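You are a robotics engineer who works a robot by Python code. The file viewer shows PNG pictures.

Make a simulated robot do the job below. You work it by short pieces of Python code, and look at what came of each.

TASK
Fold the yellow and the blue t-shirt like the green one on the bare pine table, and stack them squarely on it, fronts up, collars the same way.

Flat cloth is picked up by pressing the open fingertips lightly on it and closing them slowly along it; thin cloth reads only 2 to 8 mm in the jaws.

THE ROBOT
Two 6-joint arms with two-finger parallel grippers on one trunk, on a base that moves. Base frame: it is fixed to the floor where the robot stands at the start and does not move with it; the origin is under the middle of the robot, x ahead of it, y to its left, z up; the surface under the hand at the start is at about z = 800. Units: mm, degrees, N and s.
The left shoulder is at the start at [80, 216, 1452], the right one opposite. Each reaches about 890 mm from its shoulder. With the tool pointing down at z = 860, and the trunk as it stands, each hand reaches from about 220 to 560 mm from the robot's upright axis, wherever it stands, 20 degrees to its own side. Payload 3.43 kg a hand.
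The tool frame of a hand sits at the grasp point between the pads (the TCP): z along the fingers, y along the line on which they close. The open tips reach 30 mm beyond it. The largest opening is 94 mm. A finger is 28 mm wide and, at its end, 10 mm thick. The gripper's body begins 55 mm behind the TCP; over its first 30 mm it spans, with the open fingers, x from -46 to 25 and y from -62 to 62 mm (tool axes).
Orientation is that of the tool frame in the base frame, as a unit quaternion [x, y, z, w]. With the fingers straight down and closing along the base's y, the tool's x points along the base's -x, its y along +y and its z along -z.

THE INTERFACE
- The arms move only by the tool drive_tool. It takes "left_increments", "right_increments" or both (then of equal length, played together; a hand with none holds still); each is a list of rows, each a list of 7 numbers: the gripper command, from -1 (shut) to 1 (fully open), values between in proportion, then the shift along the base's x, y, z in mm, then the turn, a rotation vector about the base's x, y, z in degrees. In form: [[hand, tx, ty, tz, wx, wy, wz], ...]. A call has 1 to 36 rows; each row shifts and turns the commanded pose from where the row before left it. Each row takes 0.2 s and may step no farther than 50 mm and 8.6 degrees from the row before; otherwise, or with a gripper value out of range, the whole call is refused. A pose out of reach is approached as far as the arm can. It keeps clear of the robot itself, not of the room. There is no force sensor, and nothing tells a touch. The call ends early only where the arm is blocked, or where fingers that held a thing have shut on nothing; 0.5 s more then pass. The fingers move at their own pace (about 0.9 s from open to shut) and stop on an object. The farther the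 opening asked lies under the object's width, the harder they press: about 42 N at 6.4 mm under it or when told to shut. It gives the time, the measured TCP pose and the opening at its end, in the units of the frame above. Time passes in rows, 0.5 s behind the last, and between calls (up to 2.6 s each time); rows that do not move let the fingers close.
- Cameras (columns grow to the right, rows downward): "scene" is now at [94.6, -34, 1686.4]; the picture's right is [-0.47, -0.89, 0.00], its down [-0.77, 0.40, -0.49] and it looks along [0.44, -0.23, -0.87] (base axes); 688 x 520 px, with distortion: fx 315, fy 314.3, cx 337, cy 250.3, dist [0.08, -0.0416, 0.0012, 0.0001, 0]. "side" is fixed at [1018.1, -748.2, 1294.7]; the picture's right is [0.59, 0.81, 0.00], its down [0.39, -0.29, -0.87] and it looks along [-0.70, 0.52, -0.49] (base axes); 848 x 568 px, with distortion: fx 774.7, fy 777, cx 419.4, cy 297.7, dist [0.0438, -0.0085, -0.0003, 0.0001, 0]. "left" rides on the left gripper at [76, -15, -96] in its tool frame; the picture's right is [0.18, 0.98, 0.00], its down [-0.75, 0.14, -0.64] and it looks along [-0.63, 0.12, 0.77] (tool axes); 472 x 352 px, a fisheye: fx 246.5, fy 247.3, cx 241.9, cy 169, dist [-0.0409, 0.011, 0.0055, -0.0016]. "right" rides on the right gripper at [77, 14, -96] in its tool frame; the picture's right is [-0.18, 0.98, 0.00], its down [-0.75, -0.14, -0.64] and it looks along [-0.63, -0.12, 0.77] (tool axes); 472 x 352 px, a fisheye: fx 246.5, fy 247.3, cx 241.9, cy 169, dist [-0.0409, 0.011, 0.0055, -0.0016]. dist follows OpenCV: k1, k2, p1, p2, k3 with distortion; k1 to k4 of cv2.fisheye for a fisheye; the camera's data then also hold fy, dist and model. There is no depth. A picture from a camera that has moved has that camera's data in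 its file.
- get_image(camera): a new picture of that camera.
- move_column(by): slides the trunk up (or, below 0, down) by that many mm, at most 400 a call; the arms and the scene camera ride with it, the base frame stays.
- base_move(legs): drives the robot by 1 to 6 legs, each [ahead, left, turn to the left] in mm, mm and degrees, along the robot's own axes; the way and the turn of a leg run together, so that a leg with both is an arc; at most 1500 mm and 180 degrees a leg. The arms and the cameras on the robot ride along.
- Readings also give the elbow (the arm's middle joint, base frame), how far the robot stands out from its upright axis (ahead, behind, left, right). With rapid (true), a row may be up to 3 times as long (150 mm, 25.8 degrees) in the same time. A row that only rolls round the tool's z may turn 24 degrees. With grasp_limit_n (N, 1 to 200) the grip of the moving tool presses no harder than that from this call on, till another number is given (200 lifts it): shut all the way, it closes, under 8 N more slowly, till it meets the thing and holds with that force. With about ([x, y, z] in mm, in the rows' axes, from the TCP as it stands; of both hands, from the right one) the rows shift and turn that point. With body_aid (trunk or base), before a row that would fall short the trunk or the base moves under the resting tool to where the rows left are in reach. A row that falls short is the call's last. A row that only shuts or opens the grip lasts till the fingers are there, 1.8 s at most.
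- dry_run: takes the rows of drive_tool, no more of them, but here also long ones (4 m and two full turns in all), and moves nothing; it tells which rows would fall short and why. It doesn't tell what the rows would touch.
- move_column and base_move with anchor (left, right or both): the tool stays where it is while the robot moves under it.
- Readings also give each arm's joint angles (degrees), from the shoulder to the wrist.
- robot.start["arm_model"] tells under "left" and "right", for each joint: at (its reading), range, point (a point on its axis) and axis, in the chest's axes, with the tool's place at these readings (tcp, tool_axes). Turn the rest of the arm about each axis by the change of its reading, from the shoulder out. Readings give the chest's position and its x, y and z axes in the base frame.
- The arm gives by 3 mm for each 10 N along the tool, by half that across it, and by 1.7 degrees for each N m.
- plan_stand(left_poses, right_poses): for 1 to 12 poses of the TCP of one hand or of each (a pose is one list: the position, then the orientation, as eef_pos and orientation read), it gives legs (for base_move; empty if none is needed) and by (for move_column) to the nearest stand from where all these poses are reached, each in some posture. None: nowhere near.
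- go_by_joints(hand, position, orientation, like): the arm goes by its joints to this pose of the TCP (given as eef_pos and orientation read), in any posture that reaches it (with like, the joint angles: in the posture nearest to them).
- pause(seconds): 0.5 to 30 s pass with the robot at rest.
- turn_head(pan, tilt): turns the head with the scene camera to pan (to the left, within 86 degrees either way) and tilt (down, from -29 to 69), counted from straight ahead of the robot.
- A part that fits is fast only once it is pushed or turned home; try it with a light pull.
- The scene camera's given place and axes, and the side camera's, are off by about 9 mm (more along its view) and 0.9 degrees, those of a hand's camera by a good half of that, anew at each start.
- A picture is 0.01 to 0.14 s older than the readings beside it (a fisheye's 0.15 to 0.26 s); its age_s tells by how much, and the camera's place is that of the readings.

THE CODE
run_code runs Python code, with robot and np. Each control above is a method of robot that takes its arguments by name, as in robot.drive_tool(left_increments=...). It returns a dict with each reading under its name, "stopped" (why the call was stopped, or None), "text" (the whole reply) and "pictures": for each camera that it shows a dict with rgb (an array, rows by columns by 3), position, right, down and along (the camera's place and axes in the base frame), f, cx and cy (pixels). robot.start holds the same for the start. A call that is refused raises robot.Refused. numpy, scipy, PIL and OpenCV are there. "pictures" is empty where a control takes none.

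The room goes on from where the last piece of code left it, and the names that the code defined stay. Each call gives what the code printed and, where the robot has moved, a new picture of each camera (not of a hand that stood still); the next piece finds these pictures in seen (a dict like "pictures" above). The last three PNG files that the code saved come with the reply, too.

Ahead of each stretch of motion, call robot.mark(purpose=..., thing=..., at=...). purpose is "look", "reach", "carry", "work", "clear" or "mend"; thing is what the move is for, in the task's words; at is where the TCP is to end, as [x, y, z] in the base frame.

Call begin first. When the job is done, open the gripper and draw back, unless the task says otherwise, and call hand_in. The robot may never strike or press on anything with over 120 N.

Request:
begin()

```text
The code runs in /workdir/runs/start0.
t: 0.0
left_eef_pos: [531.9, -2.2, 1011.8]
left_orientation: [0.002, 1.0, -0.001, 0.001]
left_finger_gap: 94.0
left_joint angles: [-25.7, 25.7, 0.0, 84.6, 0.0, -110.2, 25.6]
left_elbow: [251.0, 133.0, 1142.0]
right_eef_pos: [430.9, -479.4, 1011.0]
right_orientation: [0.0, 1.0, -0.001, 0.001]
right_finger_gap: 94.0
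right_joint angles: [36.9, 16.0, 0.0, 99.3, 0.0, -115.1, -36.9]
right_elbow: [188.0, -297.0, 1114.0]
trunk travel left (down, up): [-784.0, 56.0]
robot x, y, heading: [-0.2, -0.2, 0.0]
stands out: [580.0, 330.0, 310.0, 540.0]
chest position: [0.3, -0.2, 1452.2]
chest axes: [[1.0, 0.0, -0.0002], [0.0, 1.0, 0.0001], [0.0002, -0.0001, 1.0]]
head pan, tilt: [-27.8, 60.3]
at 0 s; pictures: scene, right, left, side
```

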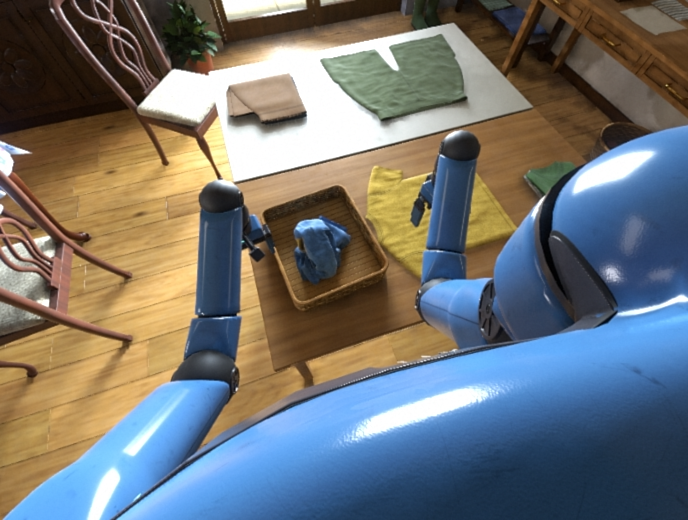

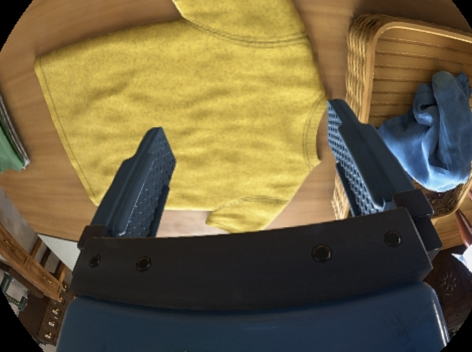

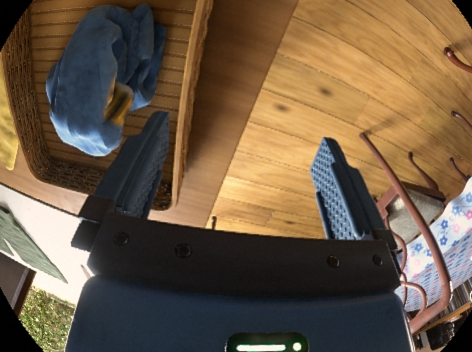

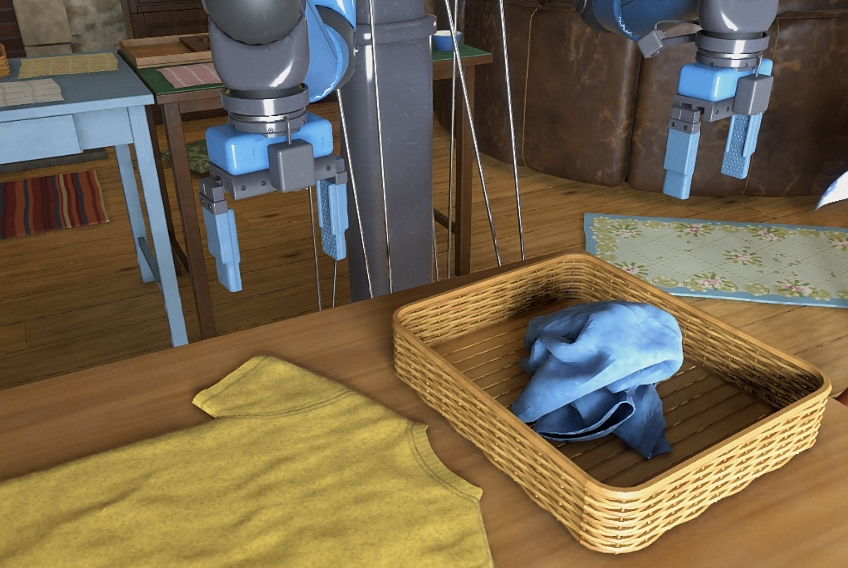

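```python
import numpy as np, cv2, json
from PIL import Image
print(robot.start.keys())
for k,v in robot.start.items():
    if k not in('pictures','text'): print(k, v)
for k,p in robot.start['pictures'].items():
    print(k,{a:(b if a!='rgb' else b.shape) for a,b in p.items()})
P=robot.start['pictures']
Image.fromarray(P['scene']['rgb']).resize((1376,1040),Image.LANCZOS).save('a.png')
Image.fromarray(P['right']['rgb']).resize((1416,1056),Image.LANCZOS).save('b.png')
```

```text
dict_keys(['stopped', 'text', 't', 'left_eef_pos', 'left_orientation', 'left_finger_gap', 'left_joint angles', 'left_elbow', 'right_eef_pos', 'right_orientation', 'right_finger_gap', 'right_joint angles', 'right_elbow', 'trunk travel left (down, up)', 'robot x, y, heading', 'stands out', 'chest position', 'chest axes', 'head pan, tilt', 'pictures', 'arm_model'])
stopped None
t 0.0
left_eef_pos [531.9, -2.2, 1011.8]
left_orientation [0.002, 1.0, -0.001, 0.001]
left_finger_gap 94.0
left_joint angles [-25.7, 25.7, 0.0, 84.6, 0.0, -110.2, 25.6]
left_elbow [251.0, 133.0, 1142.0]
right_eef_pos [430.9, -479.4, 1011.0]
right_orientation [0.0, 1.0, -0.001, 0.001]
right_finger_gap 94.0
right_joint angles [36.9, 16.0, 0.0, 99.3, 0.0, -115.1, -36.9]
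right_elbow [188.0, -297.0, 1114.0]
trunk travel left (down, up) [-784.0, 56.0]
robot x, y, heading [-0.2, -0.2, 0.0]
stands out [580.0, 330.0, 310.0, 540.0]
chest position [0.3, -0.2, 1452.2]
chest axes [[1.0, 0.0, -0.0002], [0.0, 1.0, 0.0001], [0.0002, -0.0001, 1.0]]
head pan, tilt [-27.8, 60.3]
arm_model {'left': {'at': [-25.73, 25.66, 0.0, 84.63, 0.02, -110.18, 25.57], 'range': [[-107.0, 107.0], [-66.0, 124.0], [0.0, 0.0], [2.0, 147.0], [-164.0, 164.0], [-115.0, 115.0], [-172.0, 172.0]], 'point': [[79.6, 215.8, 102.1], [79.7, 215.8, 0.2], [122.1, 195.3, -97.8], [251.2, 133.1, -310.4], [348.6, 86.2, -309.8], [531.1, -1.7, -234.9], [531.2, -1.8, -304.9]], 'axis': [[-0.0002, 0.0001, 1.0], [-0.4341, -0.9009, 0.0], [0.0, 0.0, 0.0], [-0.4341, -0.9009, 0.0], [-0.8448, 0.4071, -0.3471], [-0.4342, -0.9008, 0.0003], [-0.0019, 0.0013, 1.0]], 'slides': [False, False, False, False, False, False, False], 'tcp': [531.4, -2.0, -439.9], 'tool_axes': [[-1.0, 0.0029, -0.0019], [0.0029, 1.0, -0.0013], [0.0019, -0.0013, -1.0]]}, 'right': {'at': [36.95, 15.97, 0.0, 99.32, 0.01, -115.14, -36.95], 'range': [[-107.0, 107.0], [-66.0, 124.0], [0.0, 0.0], [2.0, 147.0], [-164.0, 164.0], [-115.0, 115.0], [-172.0, 172.0]], 'point': [[79.6, -215.5, 102.1], [79.7, -215.5, 0.3], [103.6, -233.5, -104.3], [187.9, -296.8, -338.0], [274.0, -361.6, -328.0], [430.0, -478.9, -235.7], [430.1, -479.0, -305.7]], 'axis': [[0.0002, -0.0001, -1.0], [-0.6011, -0.7992, -0.0001], [0.0, 0.0, 0.0], [-0.6011, -0.7992, -0.0001], [0.7225, -0.5434, 0.4275], [-0.601, -0.7993, -0.0003], [0.0025, -0.0015, -1.0]], 'slides': [False, False, False, False, False, False, False], 'tcp': [430.5, -479.2, -440.7], 'tool_axes': [[-1.0, -0.0001, -0.0025], [-0.0001, 1.0, -0.0015], [0.0025, -0.0015, -1.0]]}}
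scene {'position': array([  94.6,  -34. , 1686.4]), 'right': array([-0.4657, -0.885 ,  0.    ]), 'down': array([-0.769 ,  0.4046, -0.4948]), 'along': array([ 0.4379, -0.2304, -0.869 ]), 'f': 315.0, 'cx': 337.0, 'cy': 250.3, 'fy': 314.3, 'dist': array([ 0.08  , -0.0416,  0.0012,  0.0001,  0.    ]), 'model': 'radial', 'age_s': 0.049, 'rgb': (520, 688, 3)}
right {'position': array([ 354.2, -465.2, 1106.9]), 'right': array([ 1.829e-01,  9.831e-01, -5.000e-04]), 'down': array([ 0.7532, -0.1398,  0.6427]), 'along': array([ 0.6318, -0.1179, -0.7661]), 'f': 246.5, 'cx': 241.9, 'cy': 169.0, 'fy': 247.3, 'dist': array([-0.0409,  0.011 ,  0.0055, -0.0016]), 'model': 'fisheye', 'age_s': 0.241, 'rgb': (352, 472, 3)}
left {'position': array([ 454.7,  -16.2, 1107.2]), 'right': array([-1.824e-01,  9.832e-01, -5.000e-04]), 'down': array([0.7536, 0.1401, 0.6422]), 'along': array([ 0.6315,  0.1168, -0.7665]), 'f': 246.5, 'cx': 241.9, 'cy': 169.0, 'fy': 247.3, 'dist': array([-0.0409,  0.011 ,  0.0055, -0.0016]), 'model': 'fisheye', 'age_s': 0.219, 'rgb': (352, 472, 3)}
side {'position': array([1018.1, -748.2, 1294.7]), 'right': array([0.5926, 0.8055, 0.    ]), 'down': array([ 0.391 , -0.2876, -0.8743]), 'along': array([-0.7042,  0.5181, -0.4854]), 'f': 774.7, 'cx': 419.4, 'cy': 297.7, 'fy': 777.0, 'dist': array([ 0.0438, -0.0085, -0.0003,  0.0001,  0.    ]), 'model': 'radial', 'age_s': 0.036, 'rgb': (568, 848, 3)}
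at 0 s; pictures: a.png, b.png
```

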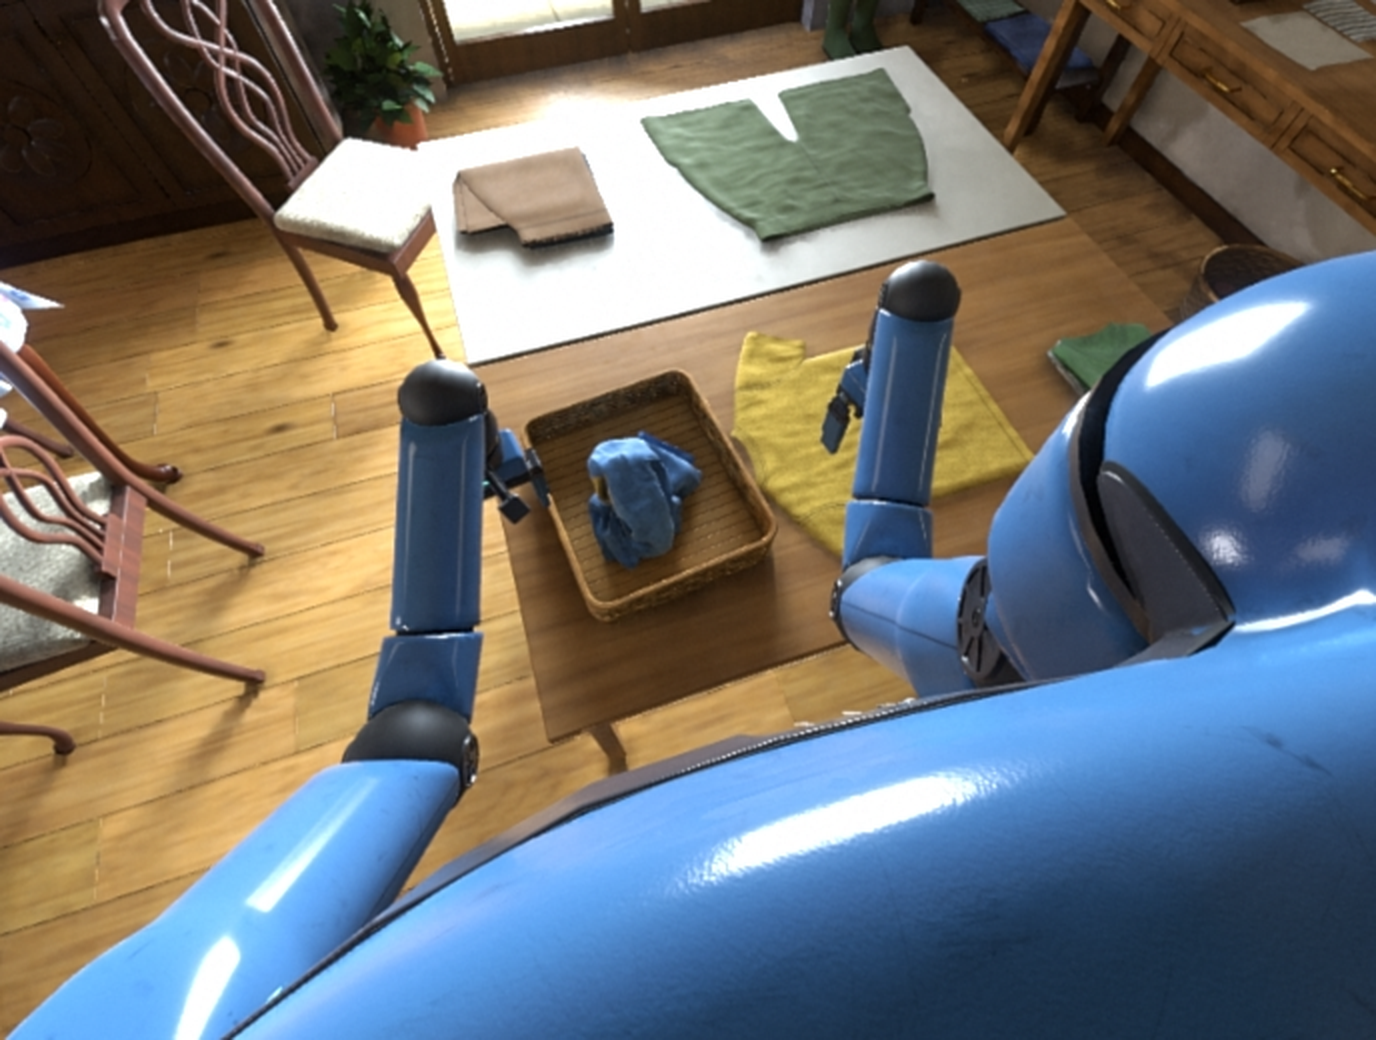

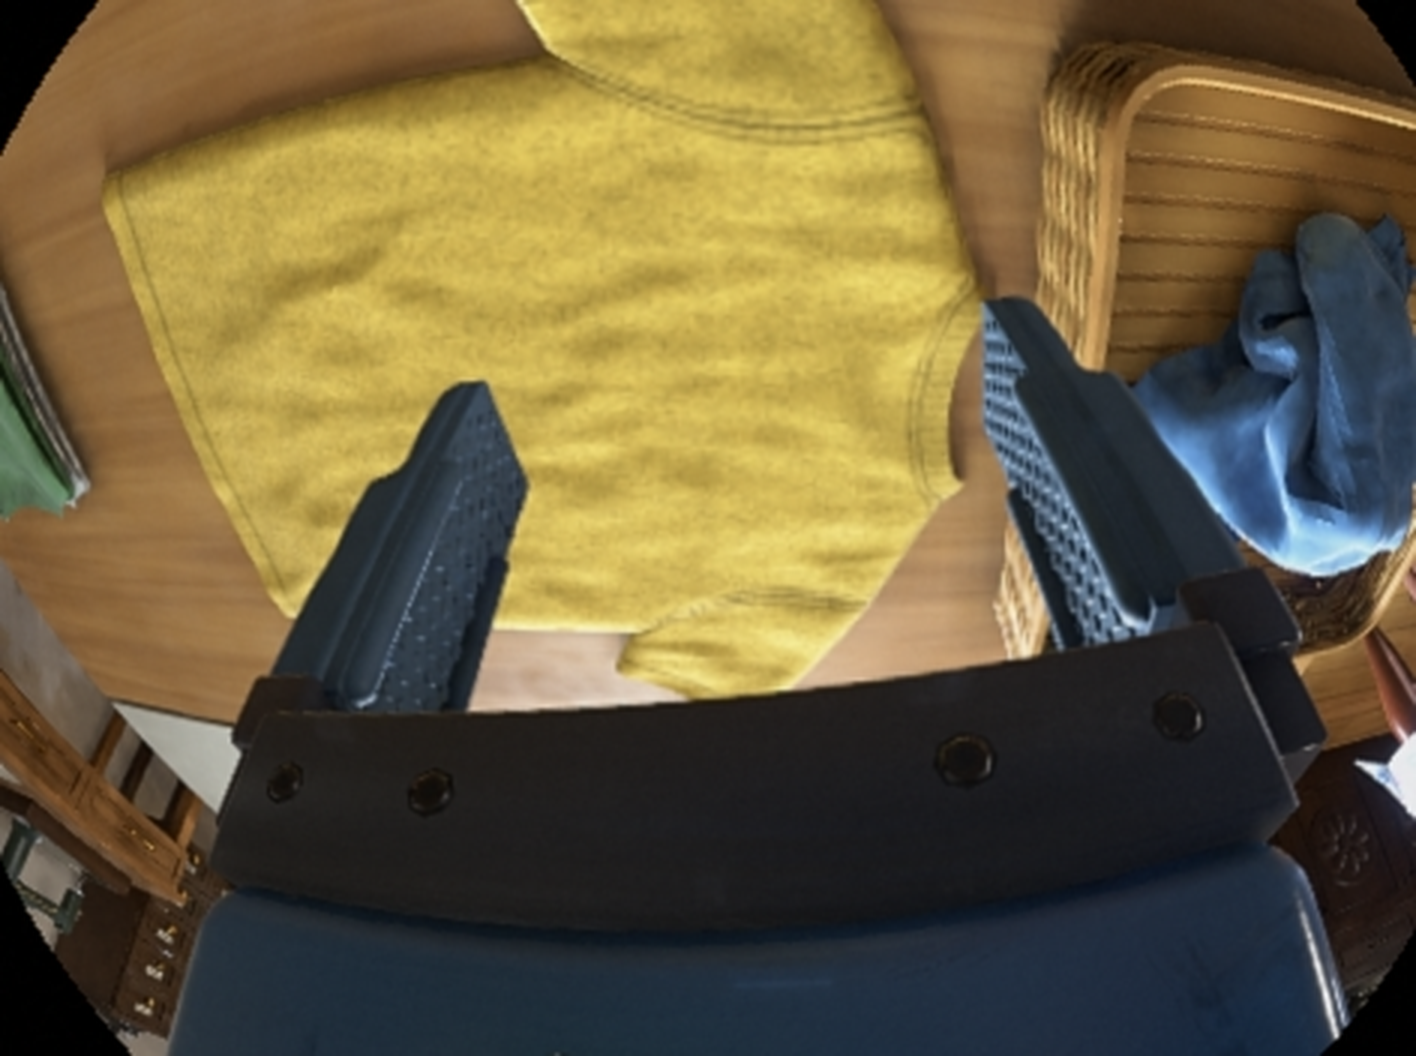

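```python
from scipy.spatial.transform import Rotation as R
from PIL import ImageDraw
def proj(p,X):
    X=np.asarray(X,float); sh=X.shape[:-1]; D=X.reshape(-1,3)-p['position']
    x=D@p['right']; y=D@p['down']; z=D@p['along']
    d=p['dist']
    if p['model']=='fisheye':
        r=np.hypot(x,y); th=np.arctan2(r,z)
        td=th*(1+d[0]*th**2+d[1]*th**4+d[2]*th**6+d[3]*th**8)
        s=td/np.maximum(r,1e-9); u=x*s; v=y*s; bad=th>1.35
    else:
        zz=np.maximum(z,1e-6); a=x/zz; b=y/zz; r2=a*a+b*b
        k=1+d[0]*r2+d[1]*r2**2+d[4]*r2**3
        u=a*k+2*d[2]*a*b+d[3]*(r2+2*a*a); v=b*k+d[2]*(r2+2*b*b)+2*d[3]*a*b
        bad=(z<=0)|(r2>2.3)
    U=np.stack([u*p['f']+p['cx'],v*p['fy']+p['cy']],-1); U[bad]=-1e4
    return U.reshape(*sh,2)
def ray(p,uv):
    uv=np.asarray(uv,float).reshape(-1,1,2)
    K=np.array([[p['f'],0,p['cx']],[0,p['fy'],p['cy']],[0,0,1]])
    if p['model']=='fisheye': n=cv2.fisheye.undistortPoints(uv,K,np.array(p['dist'],float))
    else: n=cv2.undistortPointsIter(uv,K,np.array(p['dist'],float),None,None,(3,100,1e-8))
    n=n.reshape(-1,2)
    d=n[:,:1]*p['right']+n[:,1:]*p['down']+p['along']
    return d/np.linalg.norm(d,axis=1,keepdims=True)
def unp(p,uv,z=800):
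    d=ray(p,uv); t=(z-p['position'][2])/d[:,2]
    return (p['position']+d*t[:,None]).round(1)
def tri(*obs):
    A=np.zeros((3,3)); b=np.zeros(3); L=[]
    for p,uv in obs:
        d=ray(p,uv)[0]; M=np.eye(3)-np.outer(d,d); A+=M; b+=M@p['position']; L.append((M,p['position']))
    X=np.linalg.solve(A,b)
    return X.round(1),[round(float(np.linalg.norm(M@(X-c))),1) for M,c in L]
def ortho(p,x0,x1,y0,y1,z=800,s=1.0,grid=100,name=None,gain=1.0):
    # picture: up = +x, right = -y
    xs=np.arange(x1,x0,-1/s); ys=np.arange(y1,y0,-1/s)
    X=np.stack(np.broadcast_arrays(xs[:,None],ys[None,:],z+0*xs[:,None]),-1)
    U=proj(p,X).astype(np.float32)
    im=cv2.remap(np.ascontiguousarray(p['rgb']),U[...,0],U[...,1],cv2.INTER_CUBIC)
    if gain!=1: im=np.clip(im.astype(float)*gain,0,255).astype(np.uint8)
    I=Image.fromarray(im)
    if grid:
        D=ImageDraw.Draw(I,'RGBA')
        for x in np.arange(np.ceil(x0/grid)*grid,x1,grid):
            r=(x1-x)*s; D.line([(0,r),(I.width,r)],fill=(255,255,255,70)); D.text((2,r+1),str(int(x)),fill=(255,0,0,255))
        for y in np.arange(np.ceil(y0/grid)*grid,y1,grid):
            c=(y1-y)*s; D.line([(c,0),(c,I.height)],fill=(255,255,255,70)); D.text((c+2,2),str(int(y)),fill=(255,0,0,255))
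    if name: I.save(name)
    return I
def crop(p,u0,v0,u1,v1,s=4,name='c.png',gain=1.0,ticks=20):
    im=p['rgb'][v0:v1,u0:u1]
    if gain!=1: im=np.clip(im.astype(float)*gain,0,255).astype(np.uint8)
    I=Image.fromarray(np.ascontiguousarray(im)).resize((int((u1-u0)*s),int((v1-v0)*s)),Image.LANCZOS)
    if ticks:
        D=ImageDraw.Draw(I,'RGBA')
        for u in range((u0//ticks+1)*ticks,u1,ticks):
            D.line([((u-u0+.5)*s,0),((u-u0+.5)*s,8)],fill=(255,0,0,255)); D.text(((u-u0+.5)*s+2,8),str(u),fill=(255,0,0,255))
        for v in range((v0//ticks+1)*ticks,v1,ticks):
            D.line([(0,(v-v0+.5)*s),(8,(v-v0+.5)*s)],fill=(255,0,0,255)); D.text((10,(v-v0+.5)*s-4),str(v),fill=(255,0,0,255))
    if name: I.save(name)
    return I
P0=P
ortho(P['scene'],100,1000,-1400,200,name='a.png',s=0.9)
ortho(P['right'],100,1000,-1400,200,name='b.png',s=0.9)
ortho(P['side'],100,1000,-1400,200,name='c.png',s=0.9)
```

```text
at 0 s; pictures: a.png, b.png, c.png
```

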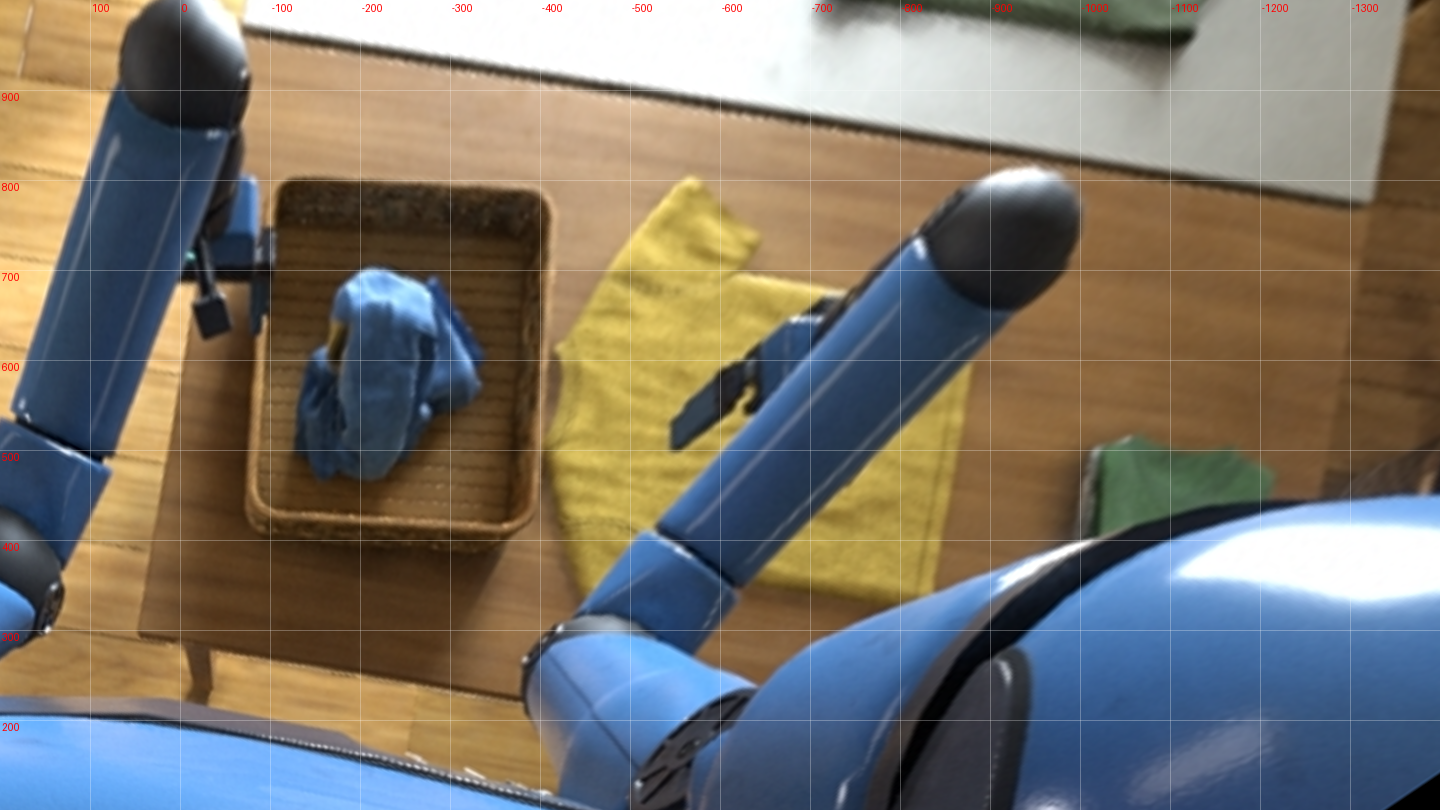

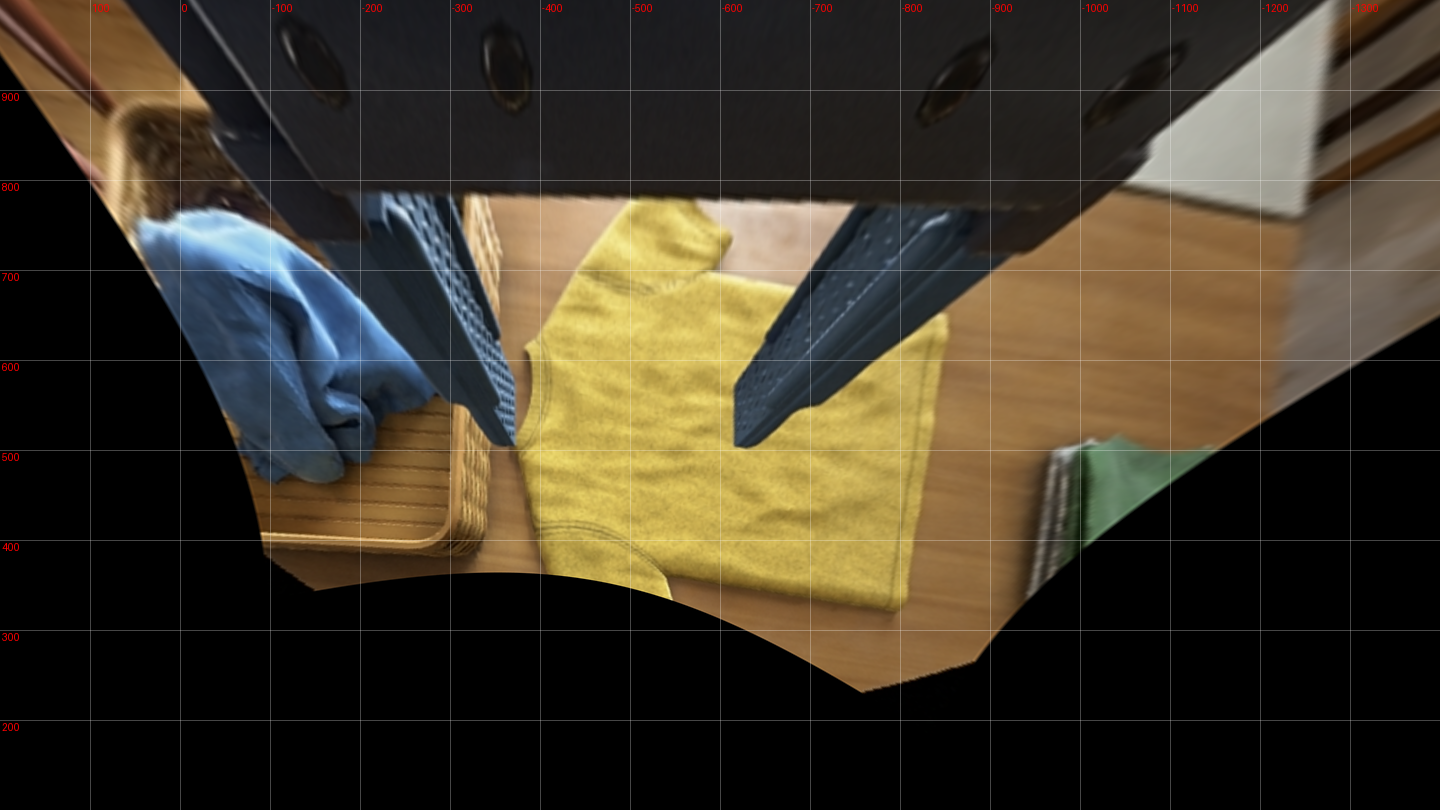

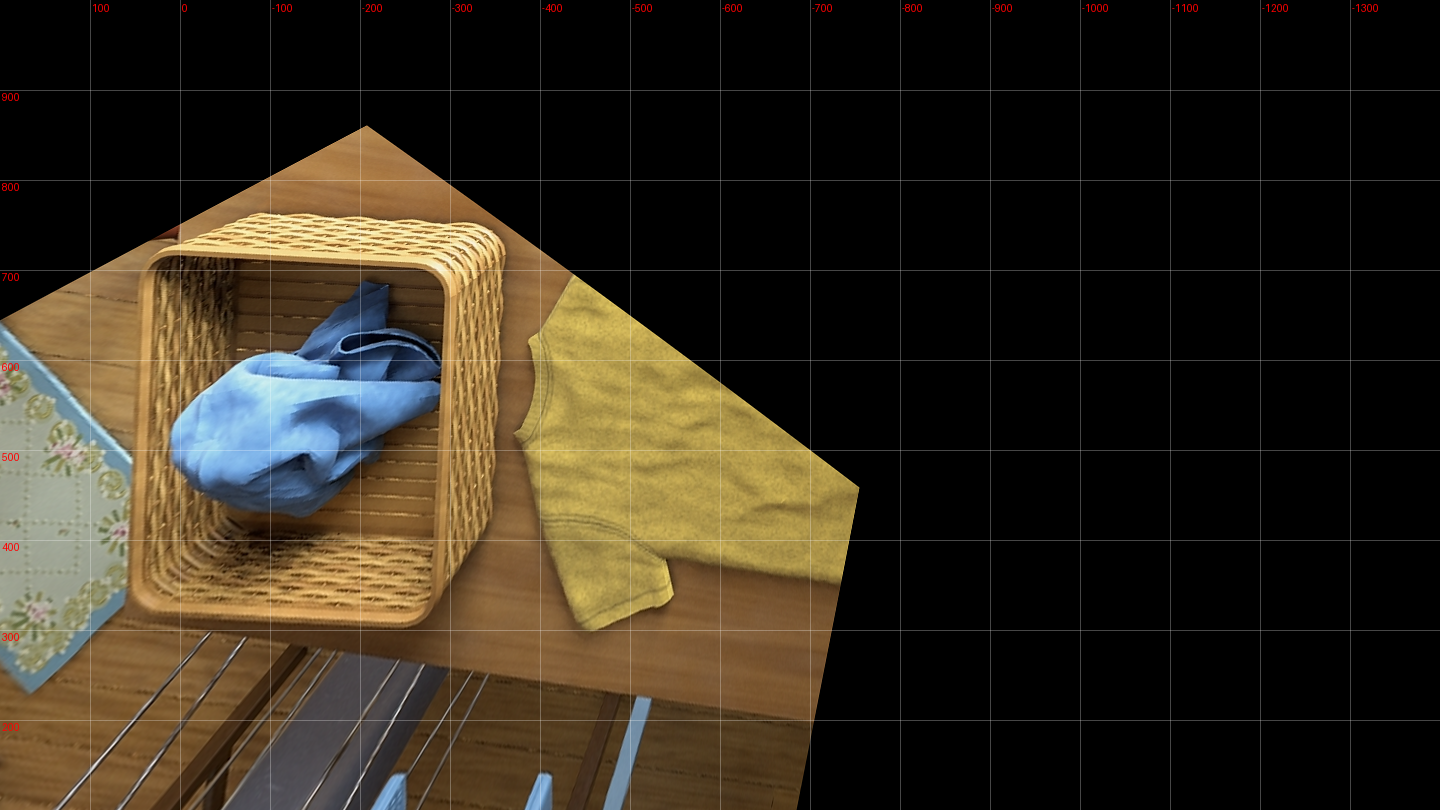

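```python
s=P['side']
print('blue table',unp(s,[(153,97),(115,52)],780),'green table',unp(s,[(155,95),(492,55)],780))
print('edge',unp(s,[(0,386),(200,341),(390,295),(520,262)],800))
print('collar tips',tri((s,(427,426)),(P['right'],(327,97))),tri((s,(482,490)),(P['right'],(320.5,161.5))))
print('armpit',tri((s,(216,418)),(P['right'],(183,18))))
crop(P['scene'],340,140,620,300,s=5,name='a.png')
crop(s,380,220,848,568,s=3,name='b.png')
crop(P['left'],0,0,240,220,s=5,name='c.png')
```

```text
blue table [[ -964.3  -124.1   780. ]
 [-1549.7   -31.9   780. ]] green table [[-980.3 -113.1  780. ]
 [-838.3  896.5  780. ]]
edge [[ 189.8 -701.6  800. ]
 [ 230.9 -493.6  800. ]
 [ 271.4 -247.2  800. ]
 [ 301.2  -41.8  800. ]]
collar tips (array([ 507.8, -365.7,  787.5]), [2.6, 2.6]) (array([ 618.8, -381.9,  794.9]), [1.1, 1.1])
armpit (array([ 363.5, -537.4,  788.9]), [4.6, 4.6])
at 0 s; pictures: a.png, b.png, c.png
```

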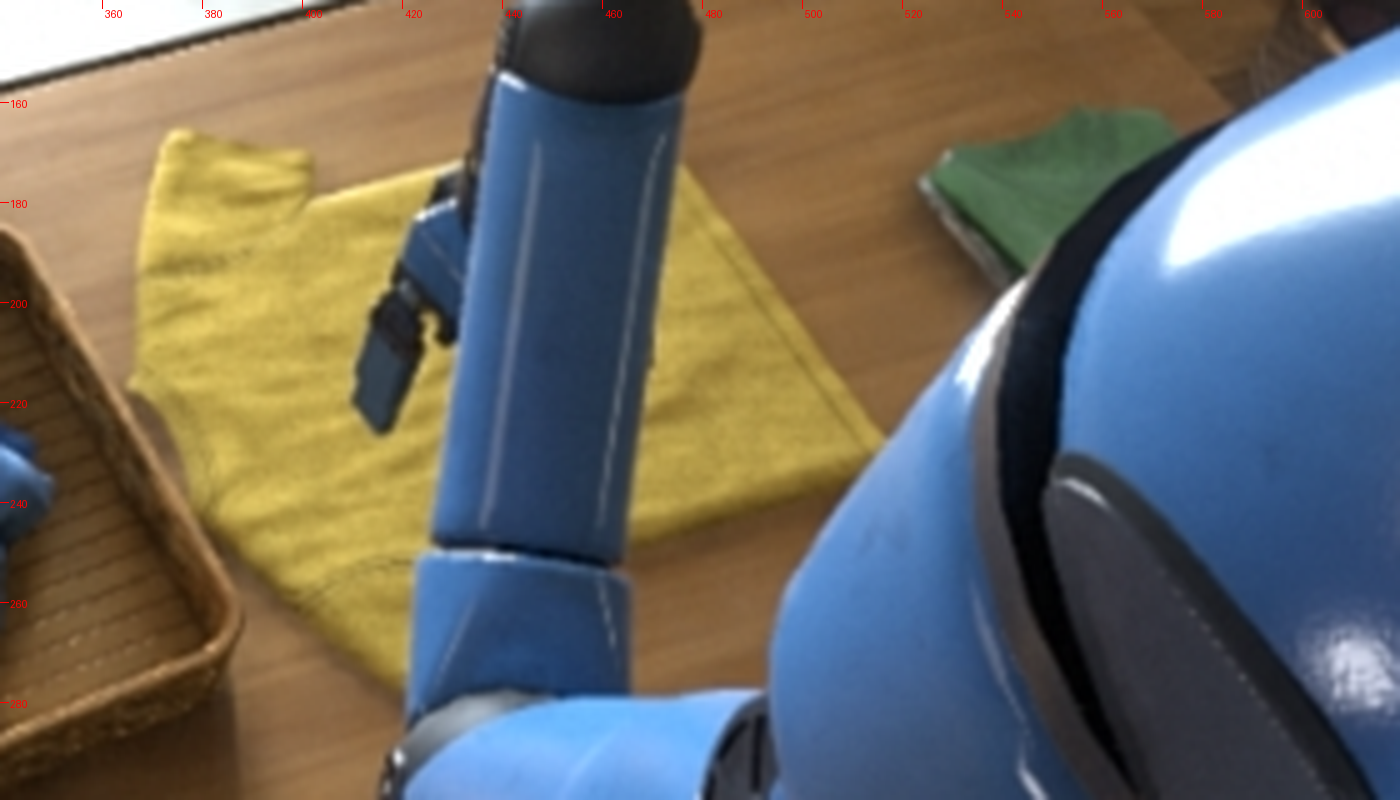

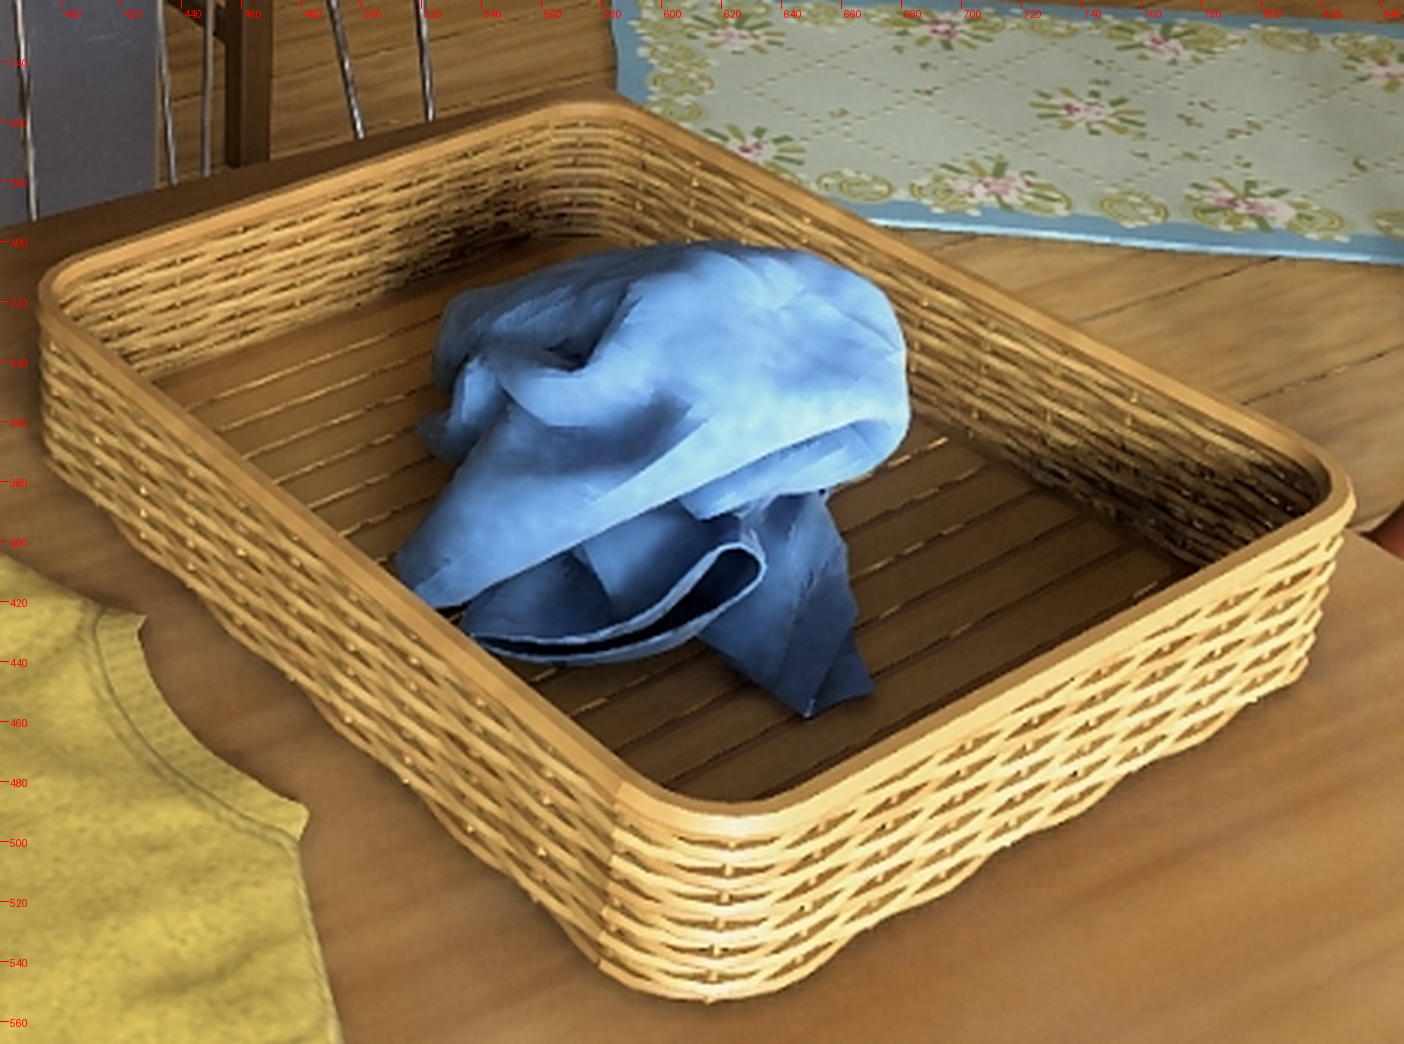

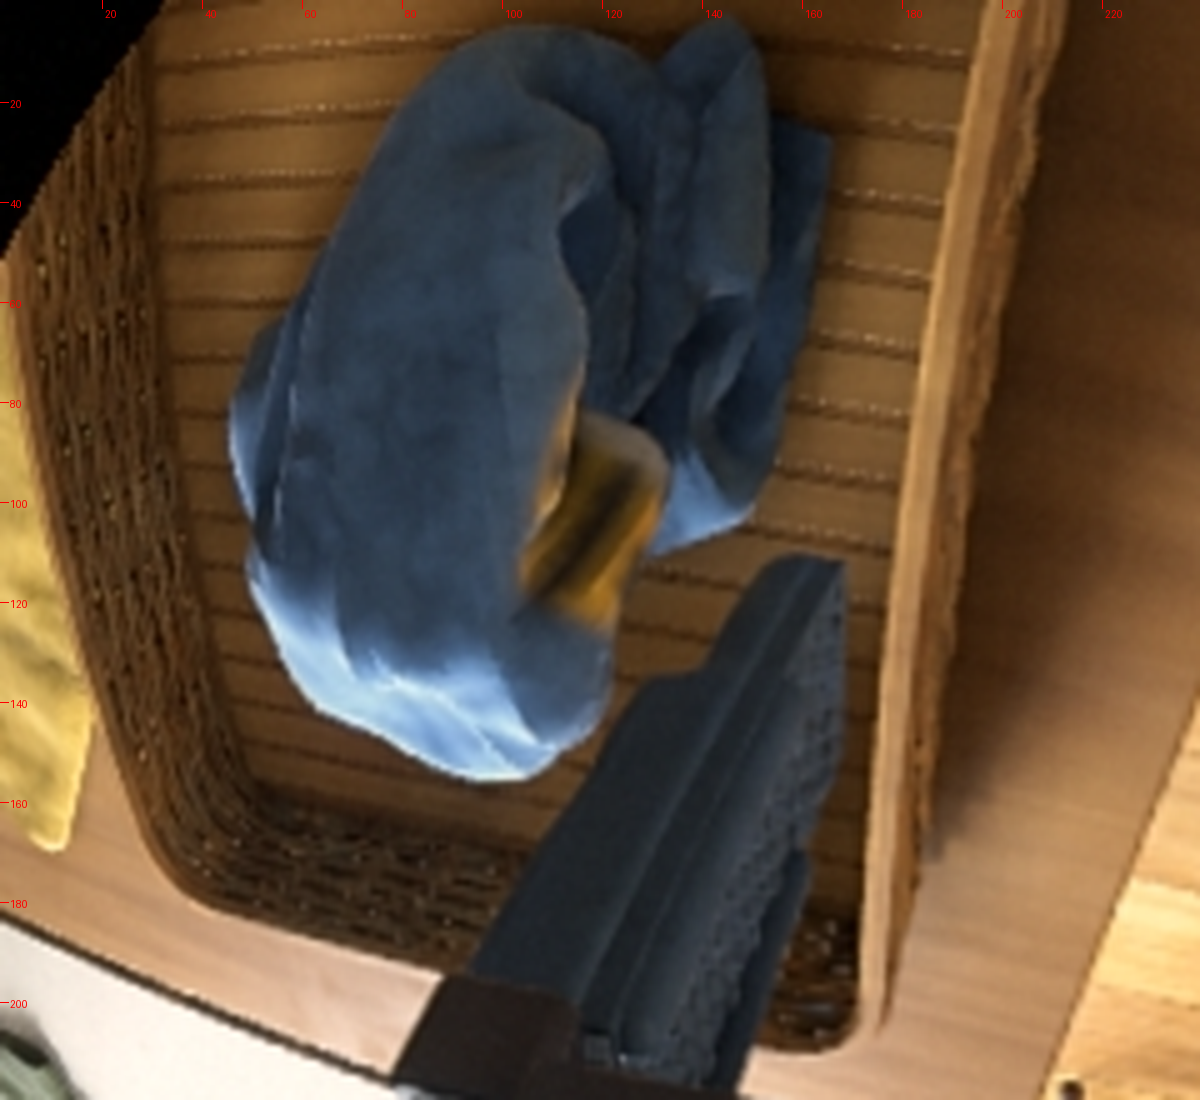

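```python
TH=np.radians(-9.0)
U=np.array([np.cos(TH),np.sin(TH),0]); V=np.array([-np.sin(TH),np.cos(TH),0]); Z=np.array([0,0,1.])
def W(u,v,z): return u*U+v*V+z*Z
def T(X):
    X=np.asarray(X,float); return np.stack([X@U,X@V,X[...,2]],-1).round(1)
print(T(unp(s,[(352,200),(393,200),(435,200)],900)))
tgt=W(100,-520,0)
h=np.radians(4.5); a=np.array([[np.cos(h),-np.sin(h)],[np.sin(h),np.cos(h)]])@tgt[:2]
print(a)
robot.mark(purpose='reach',thing='yellow t-shirt',at=W(630,-520,1011).tolist())
r=robot.base_move(legs=[[float(a[0]),float(a[1]),-9.0]])
print(r['text'])
robot.mark(purpose='look',thing='green t-shirt',at=r['right_eef_pos'])
r=robot.turn_head(pan=-15,tilt=58)
print(r['text'])
```

```text
[[ 207.6 -209.4  900. ]
 [ 233.1 -160.   900. ]
 [ 259.2 -109.5  900. ]]
[  58.89300359 -526.24292311]
t: 3.3
left_eef_pos: [541.8, -615.7, 1011.3]
left_orientation: [0.081, 0.997, 0.001, 0.0]
left_finger_gap: 94.0
left_joint angles: [-25.7, 25.7, 0.0, 84.5, 0.0, -110.1, 25.6]
left_elbow: [286.0, -436.0, 1142.0]
right_eef_pos: [365.8, -1070.8, 1010.0]
right_orientation: [0.079, 0.997, 0.001, 0.001]
right_finger_gap: 94.0
right_joint angles: [37.0, 16.0, 0.0, 99.3, 0.0, -115.2, -37.0]
right_elbow: [155.0, -850.0, 1114.0]
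trunk travel left (down, up): [-784.0, 56.0]
robot x, y, heading: [12.5, -528.9, -9.3]
stands out: [580.0, 360.0, 340.0, 540.0]
chest position: [17.1, -529.7, 1452.2]
chest axes: [[0.9873, -0.1591, -0.0006], [0.1591, 0.9873, 0.0021], [0.0002, -0.0021, 1.0]]
head pan, tilt: [-27.8, 60.3]
t: 4.4
left_eef_pos: [541.8, -613.0, 1011.5]
left_orientation: [0.081, 0.997, -0.001, 0.001]
left_finger_gap: 94.0
left_joint angles: [-25.7, 25.7, 0.0, 84.5, 0.0, -110.1, 25.6]
left_elbow: [286.0, -435.0, 1142.0]
right_eef_pos: [366.0, -1068.1, 1011.1]
right_orientation: [0.079, 0.997, -0.001, 0.001]
right_finger_gap: 94.0
right_joint angles: [37.0, 16.0, 0.0, 99.3, 0.0, -115.2, -37.0]
right_elbow: [155.0, -849.0, 1114.0]
trunk travel left (down, up): [-784.0, 56.0]
robot x, y, heading: [17.6, -525.1, -9.0]
stands out: [580.0, 360.0, 340.0, 540.0]
chest position: [17.1, -526.4, 1452.2]
chest axes: [[0.9873, -0.1589, -0.0002], [0.1589, 0.9873, 0.0], [0.0002, -0.0001, 1.0]]
head pan, tilt: [-15.0, 58.0]
at 4 s; pictures: scene, right, left, side
```

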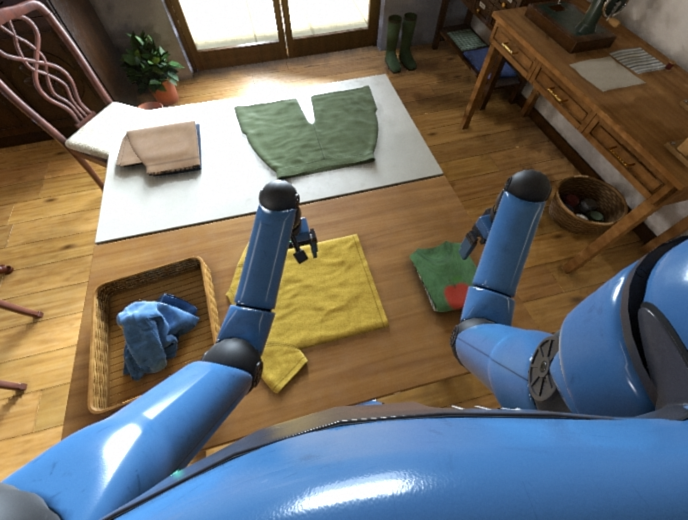

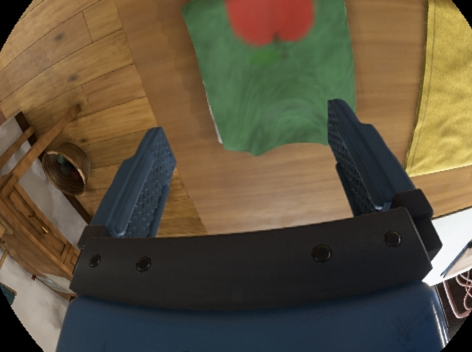

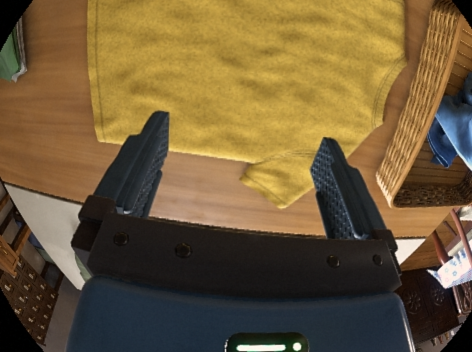

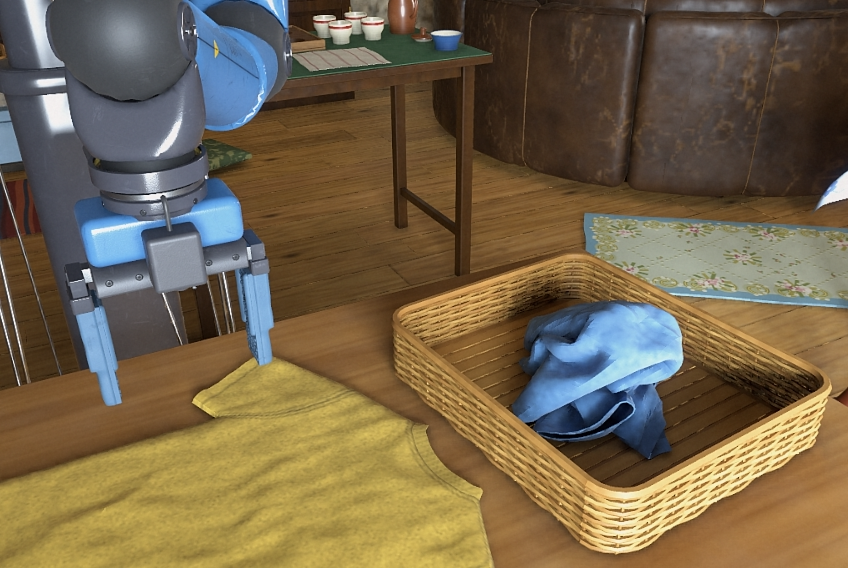

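```python
def ort(p,u0,u1,v0,v1,z=797,s=1.5,grid=50,name=None,gain=1.0,pts=None):
    us=np.arange(u1,u0,-1/s); vs=np.arange(v1,v0,-1/s)
    X=us[:,None,None]*U+vs[None,:,None]*V+z*Z
    Q=proj(p,X).astype(np.float32)
    im=cv2.remap(np.ascontiguousarray(p['rgb']),Q[...,0],Q[...,1],cv2.INTER_CUBIC)
    if gain!=1: im=np.clip(im.astype(float)*gain,0,255).astype(np.uint8)
    I=Image.fromarray(im); D=ImageDraw.Draw(I,'RGBA')
    if grid:
        for x in np.arange(np.ceil(u0/grid)*grid,u1,grid):
            rr=(u1-x)*s; D.line([(0,rr),(I.width,rr)],fill=(255,255,255,60)); D.text((2,rr+1),str(int(x)),fill=(255,0,0,255))
        for y in np.arange(np.ceil(v0/grid)*grid,v1,grid):
            c=(v1-y)*s; D.line([(c,0),(c,I.height)],fill=(255,255,255,60)); D.text((c+2,2),str(int(y)),fill=(255,0,0,255))
    if pts is not None:
        for q in pts:
            c=(v1-q[1])*s; rr=(u1-q[0])*s; D.ellipse([c-3,rr-3,c+3,rr+3],outline=(255,0,255,255),width=2)
    if name: I.save(name)
    return I
def hcat(ims,name):
    I=Image.new('RGB',(sum(i.width for i in ims),max(i.height for i in ims))); x=0
    for i in ims: I.paste(i,(x,0)); x+=i.width
    I.save(name)
def vcat(ims,name):
    I=Image.new('RGB',(max(i.width for i in ims),sum(i.height for i in ims))); y=0
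    for i in ims: I.paste(i,(0,y)); y+=i.height
    I.save(name)
def ut(p,uv,z=797): return T(unp(p,uv,z))
P1=dict(seen)
ort(seen['scene'],250,1000,-1250,100,s=1.1,name='a.png')
hcat([ort(seen['right'],380,760,-1200,-850,z=815,s=2),ort(seen['scene'],380,760,-1200,-850,z=815,s=2)],'b.png')
hcat([crop(seen['right'],160,0,380,180,s=4,name=None),crop(seen['left'],0,0,60,100,s=7,name=None,gain=1.5)],'c.png')
```

```text
at 4 s; pictures: a.png, b.png, c.png
```

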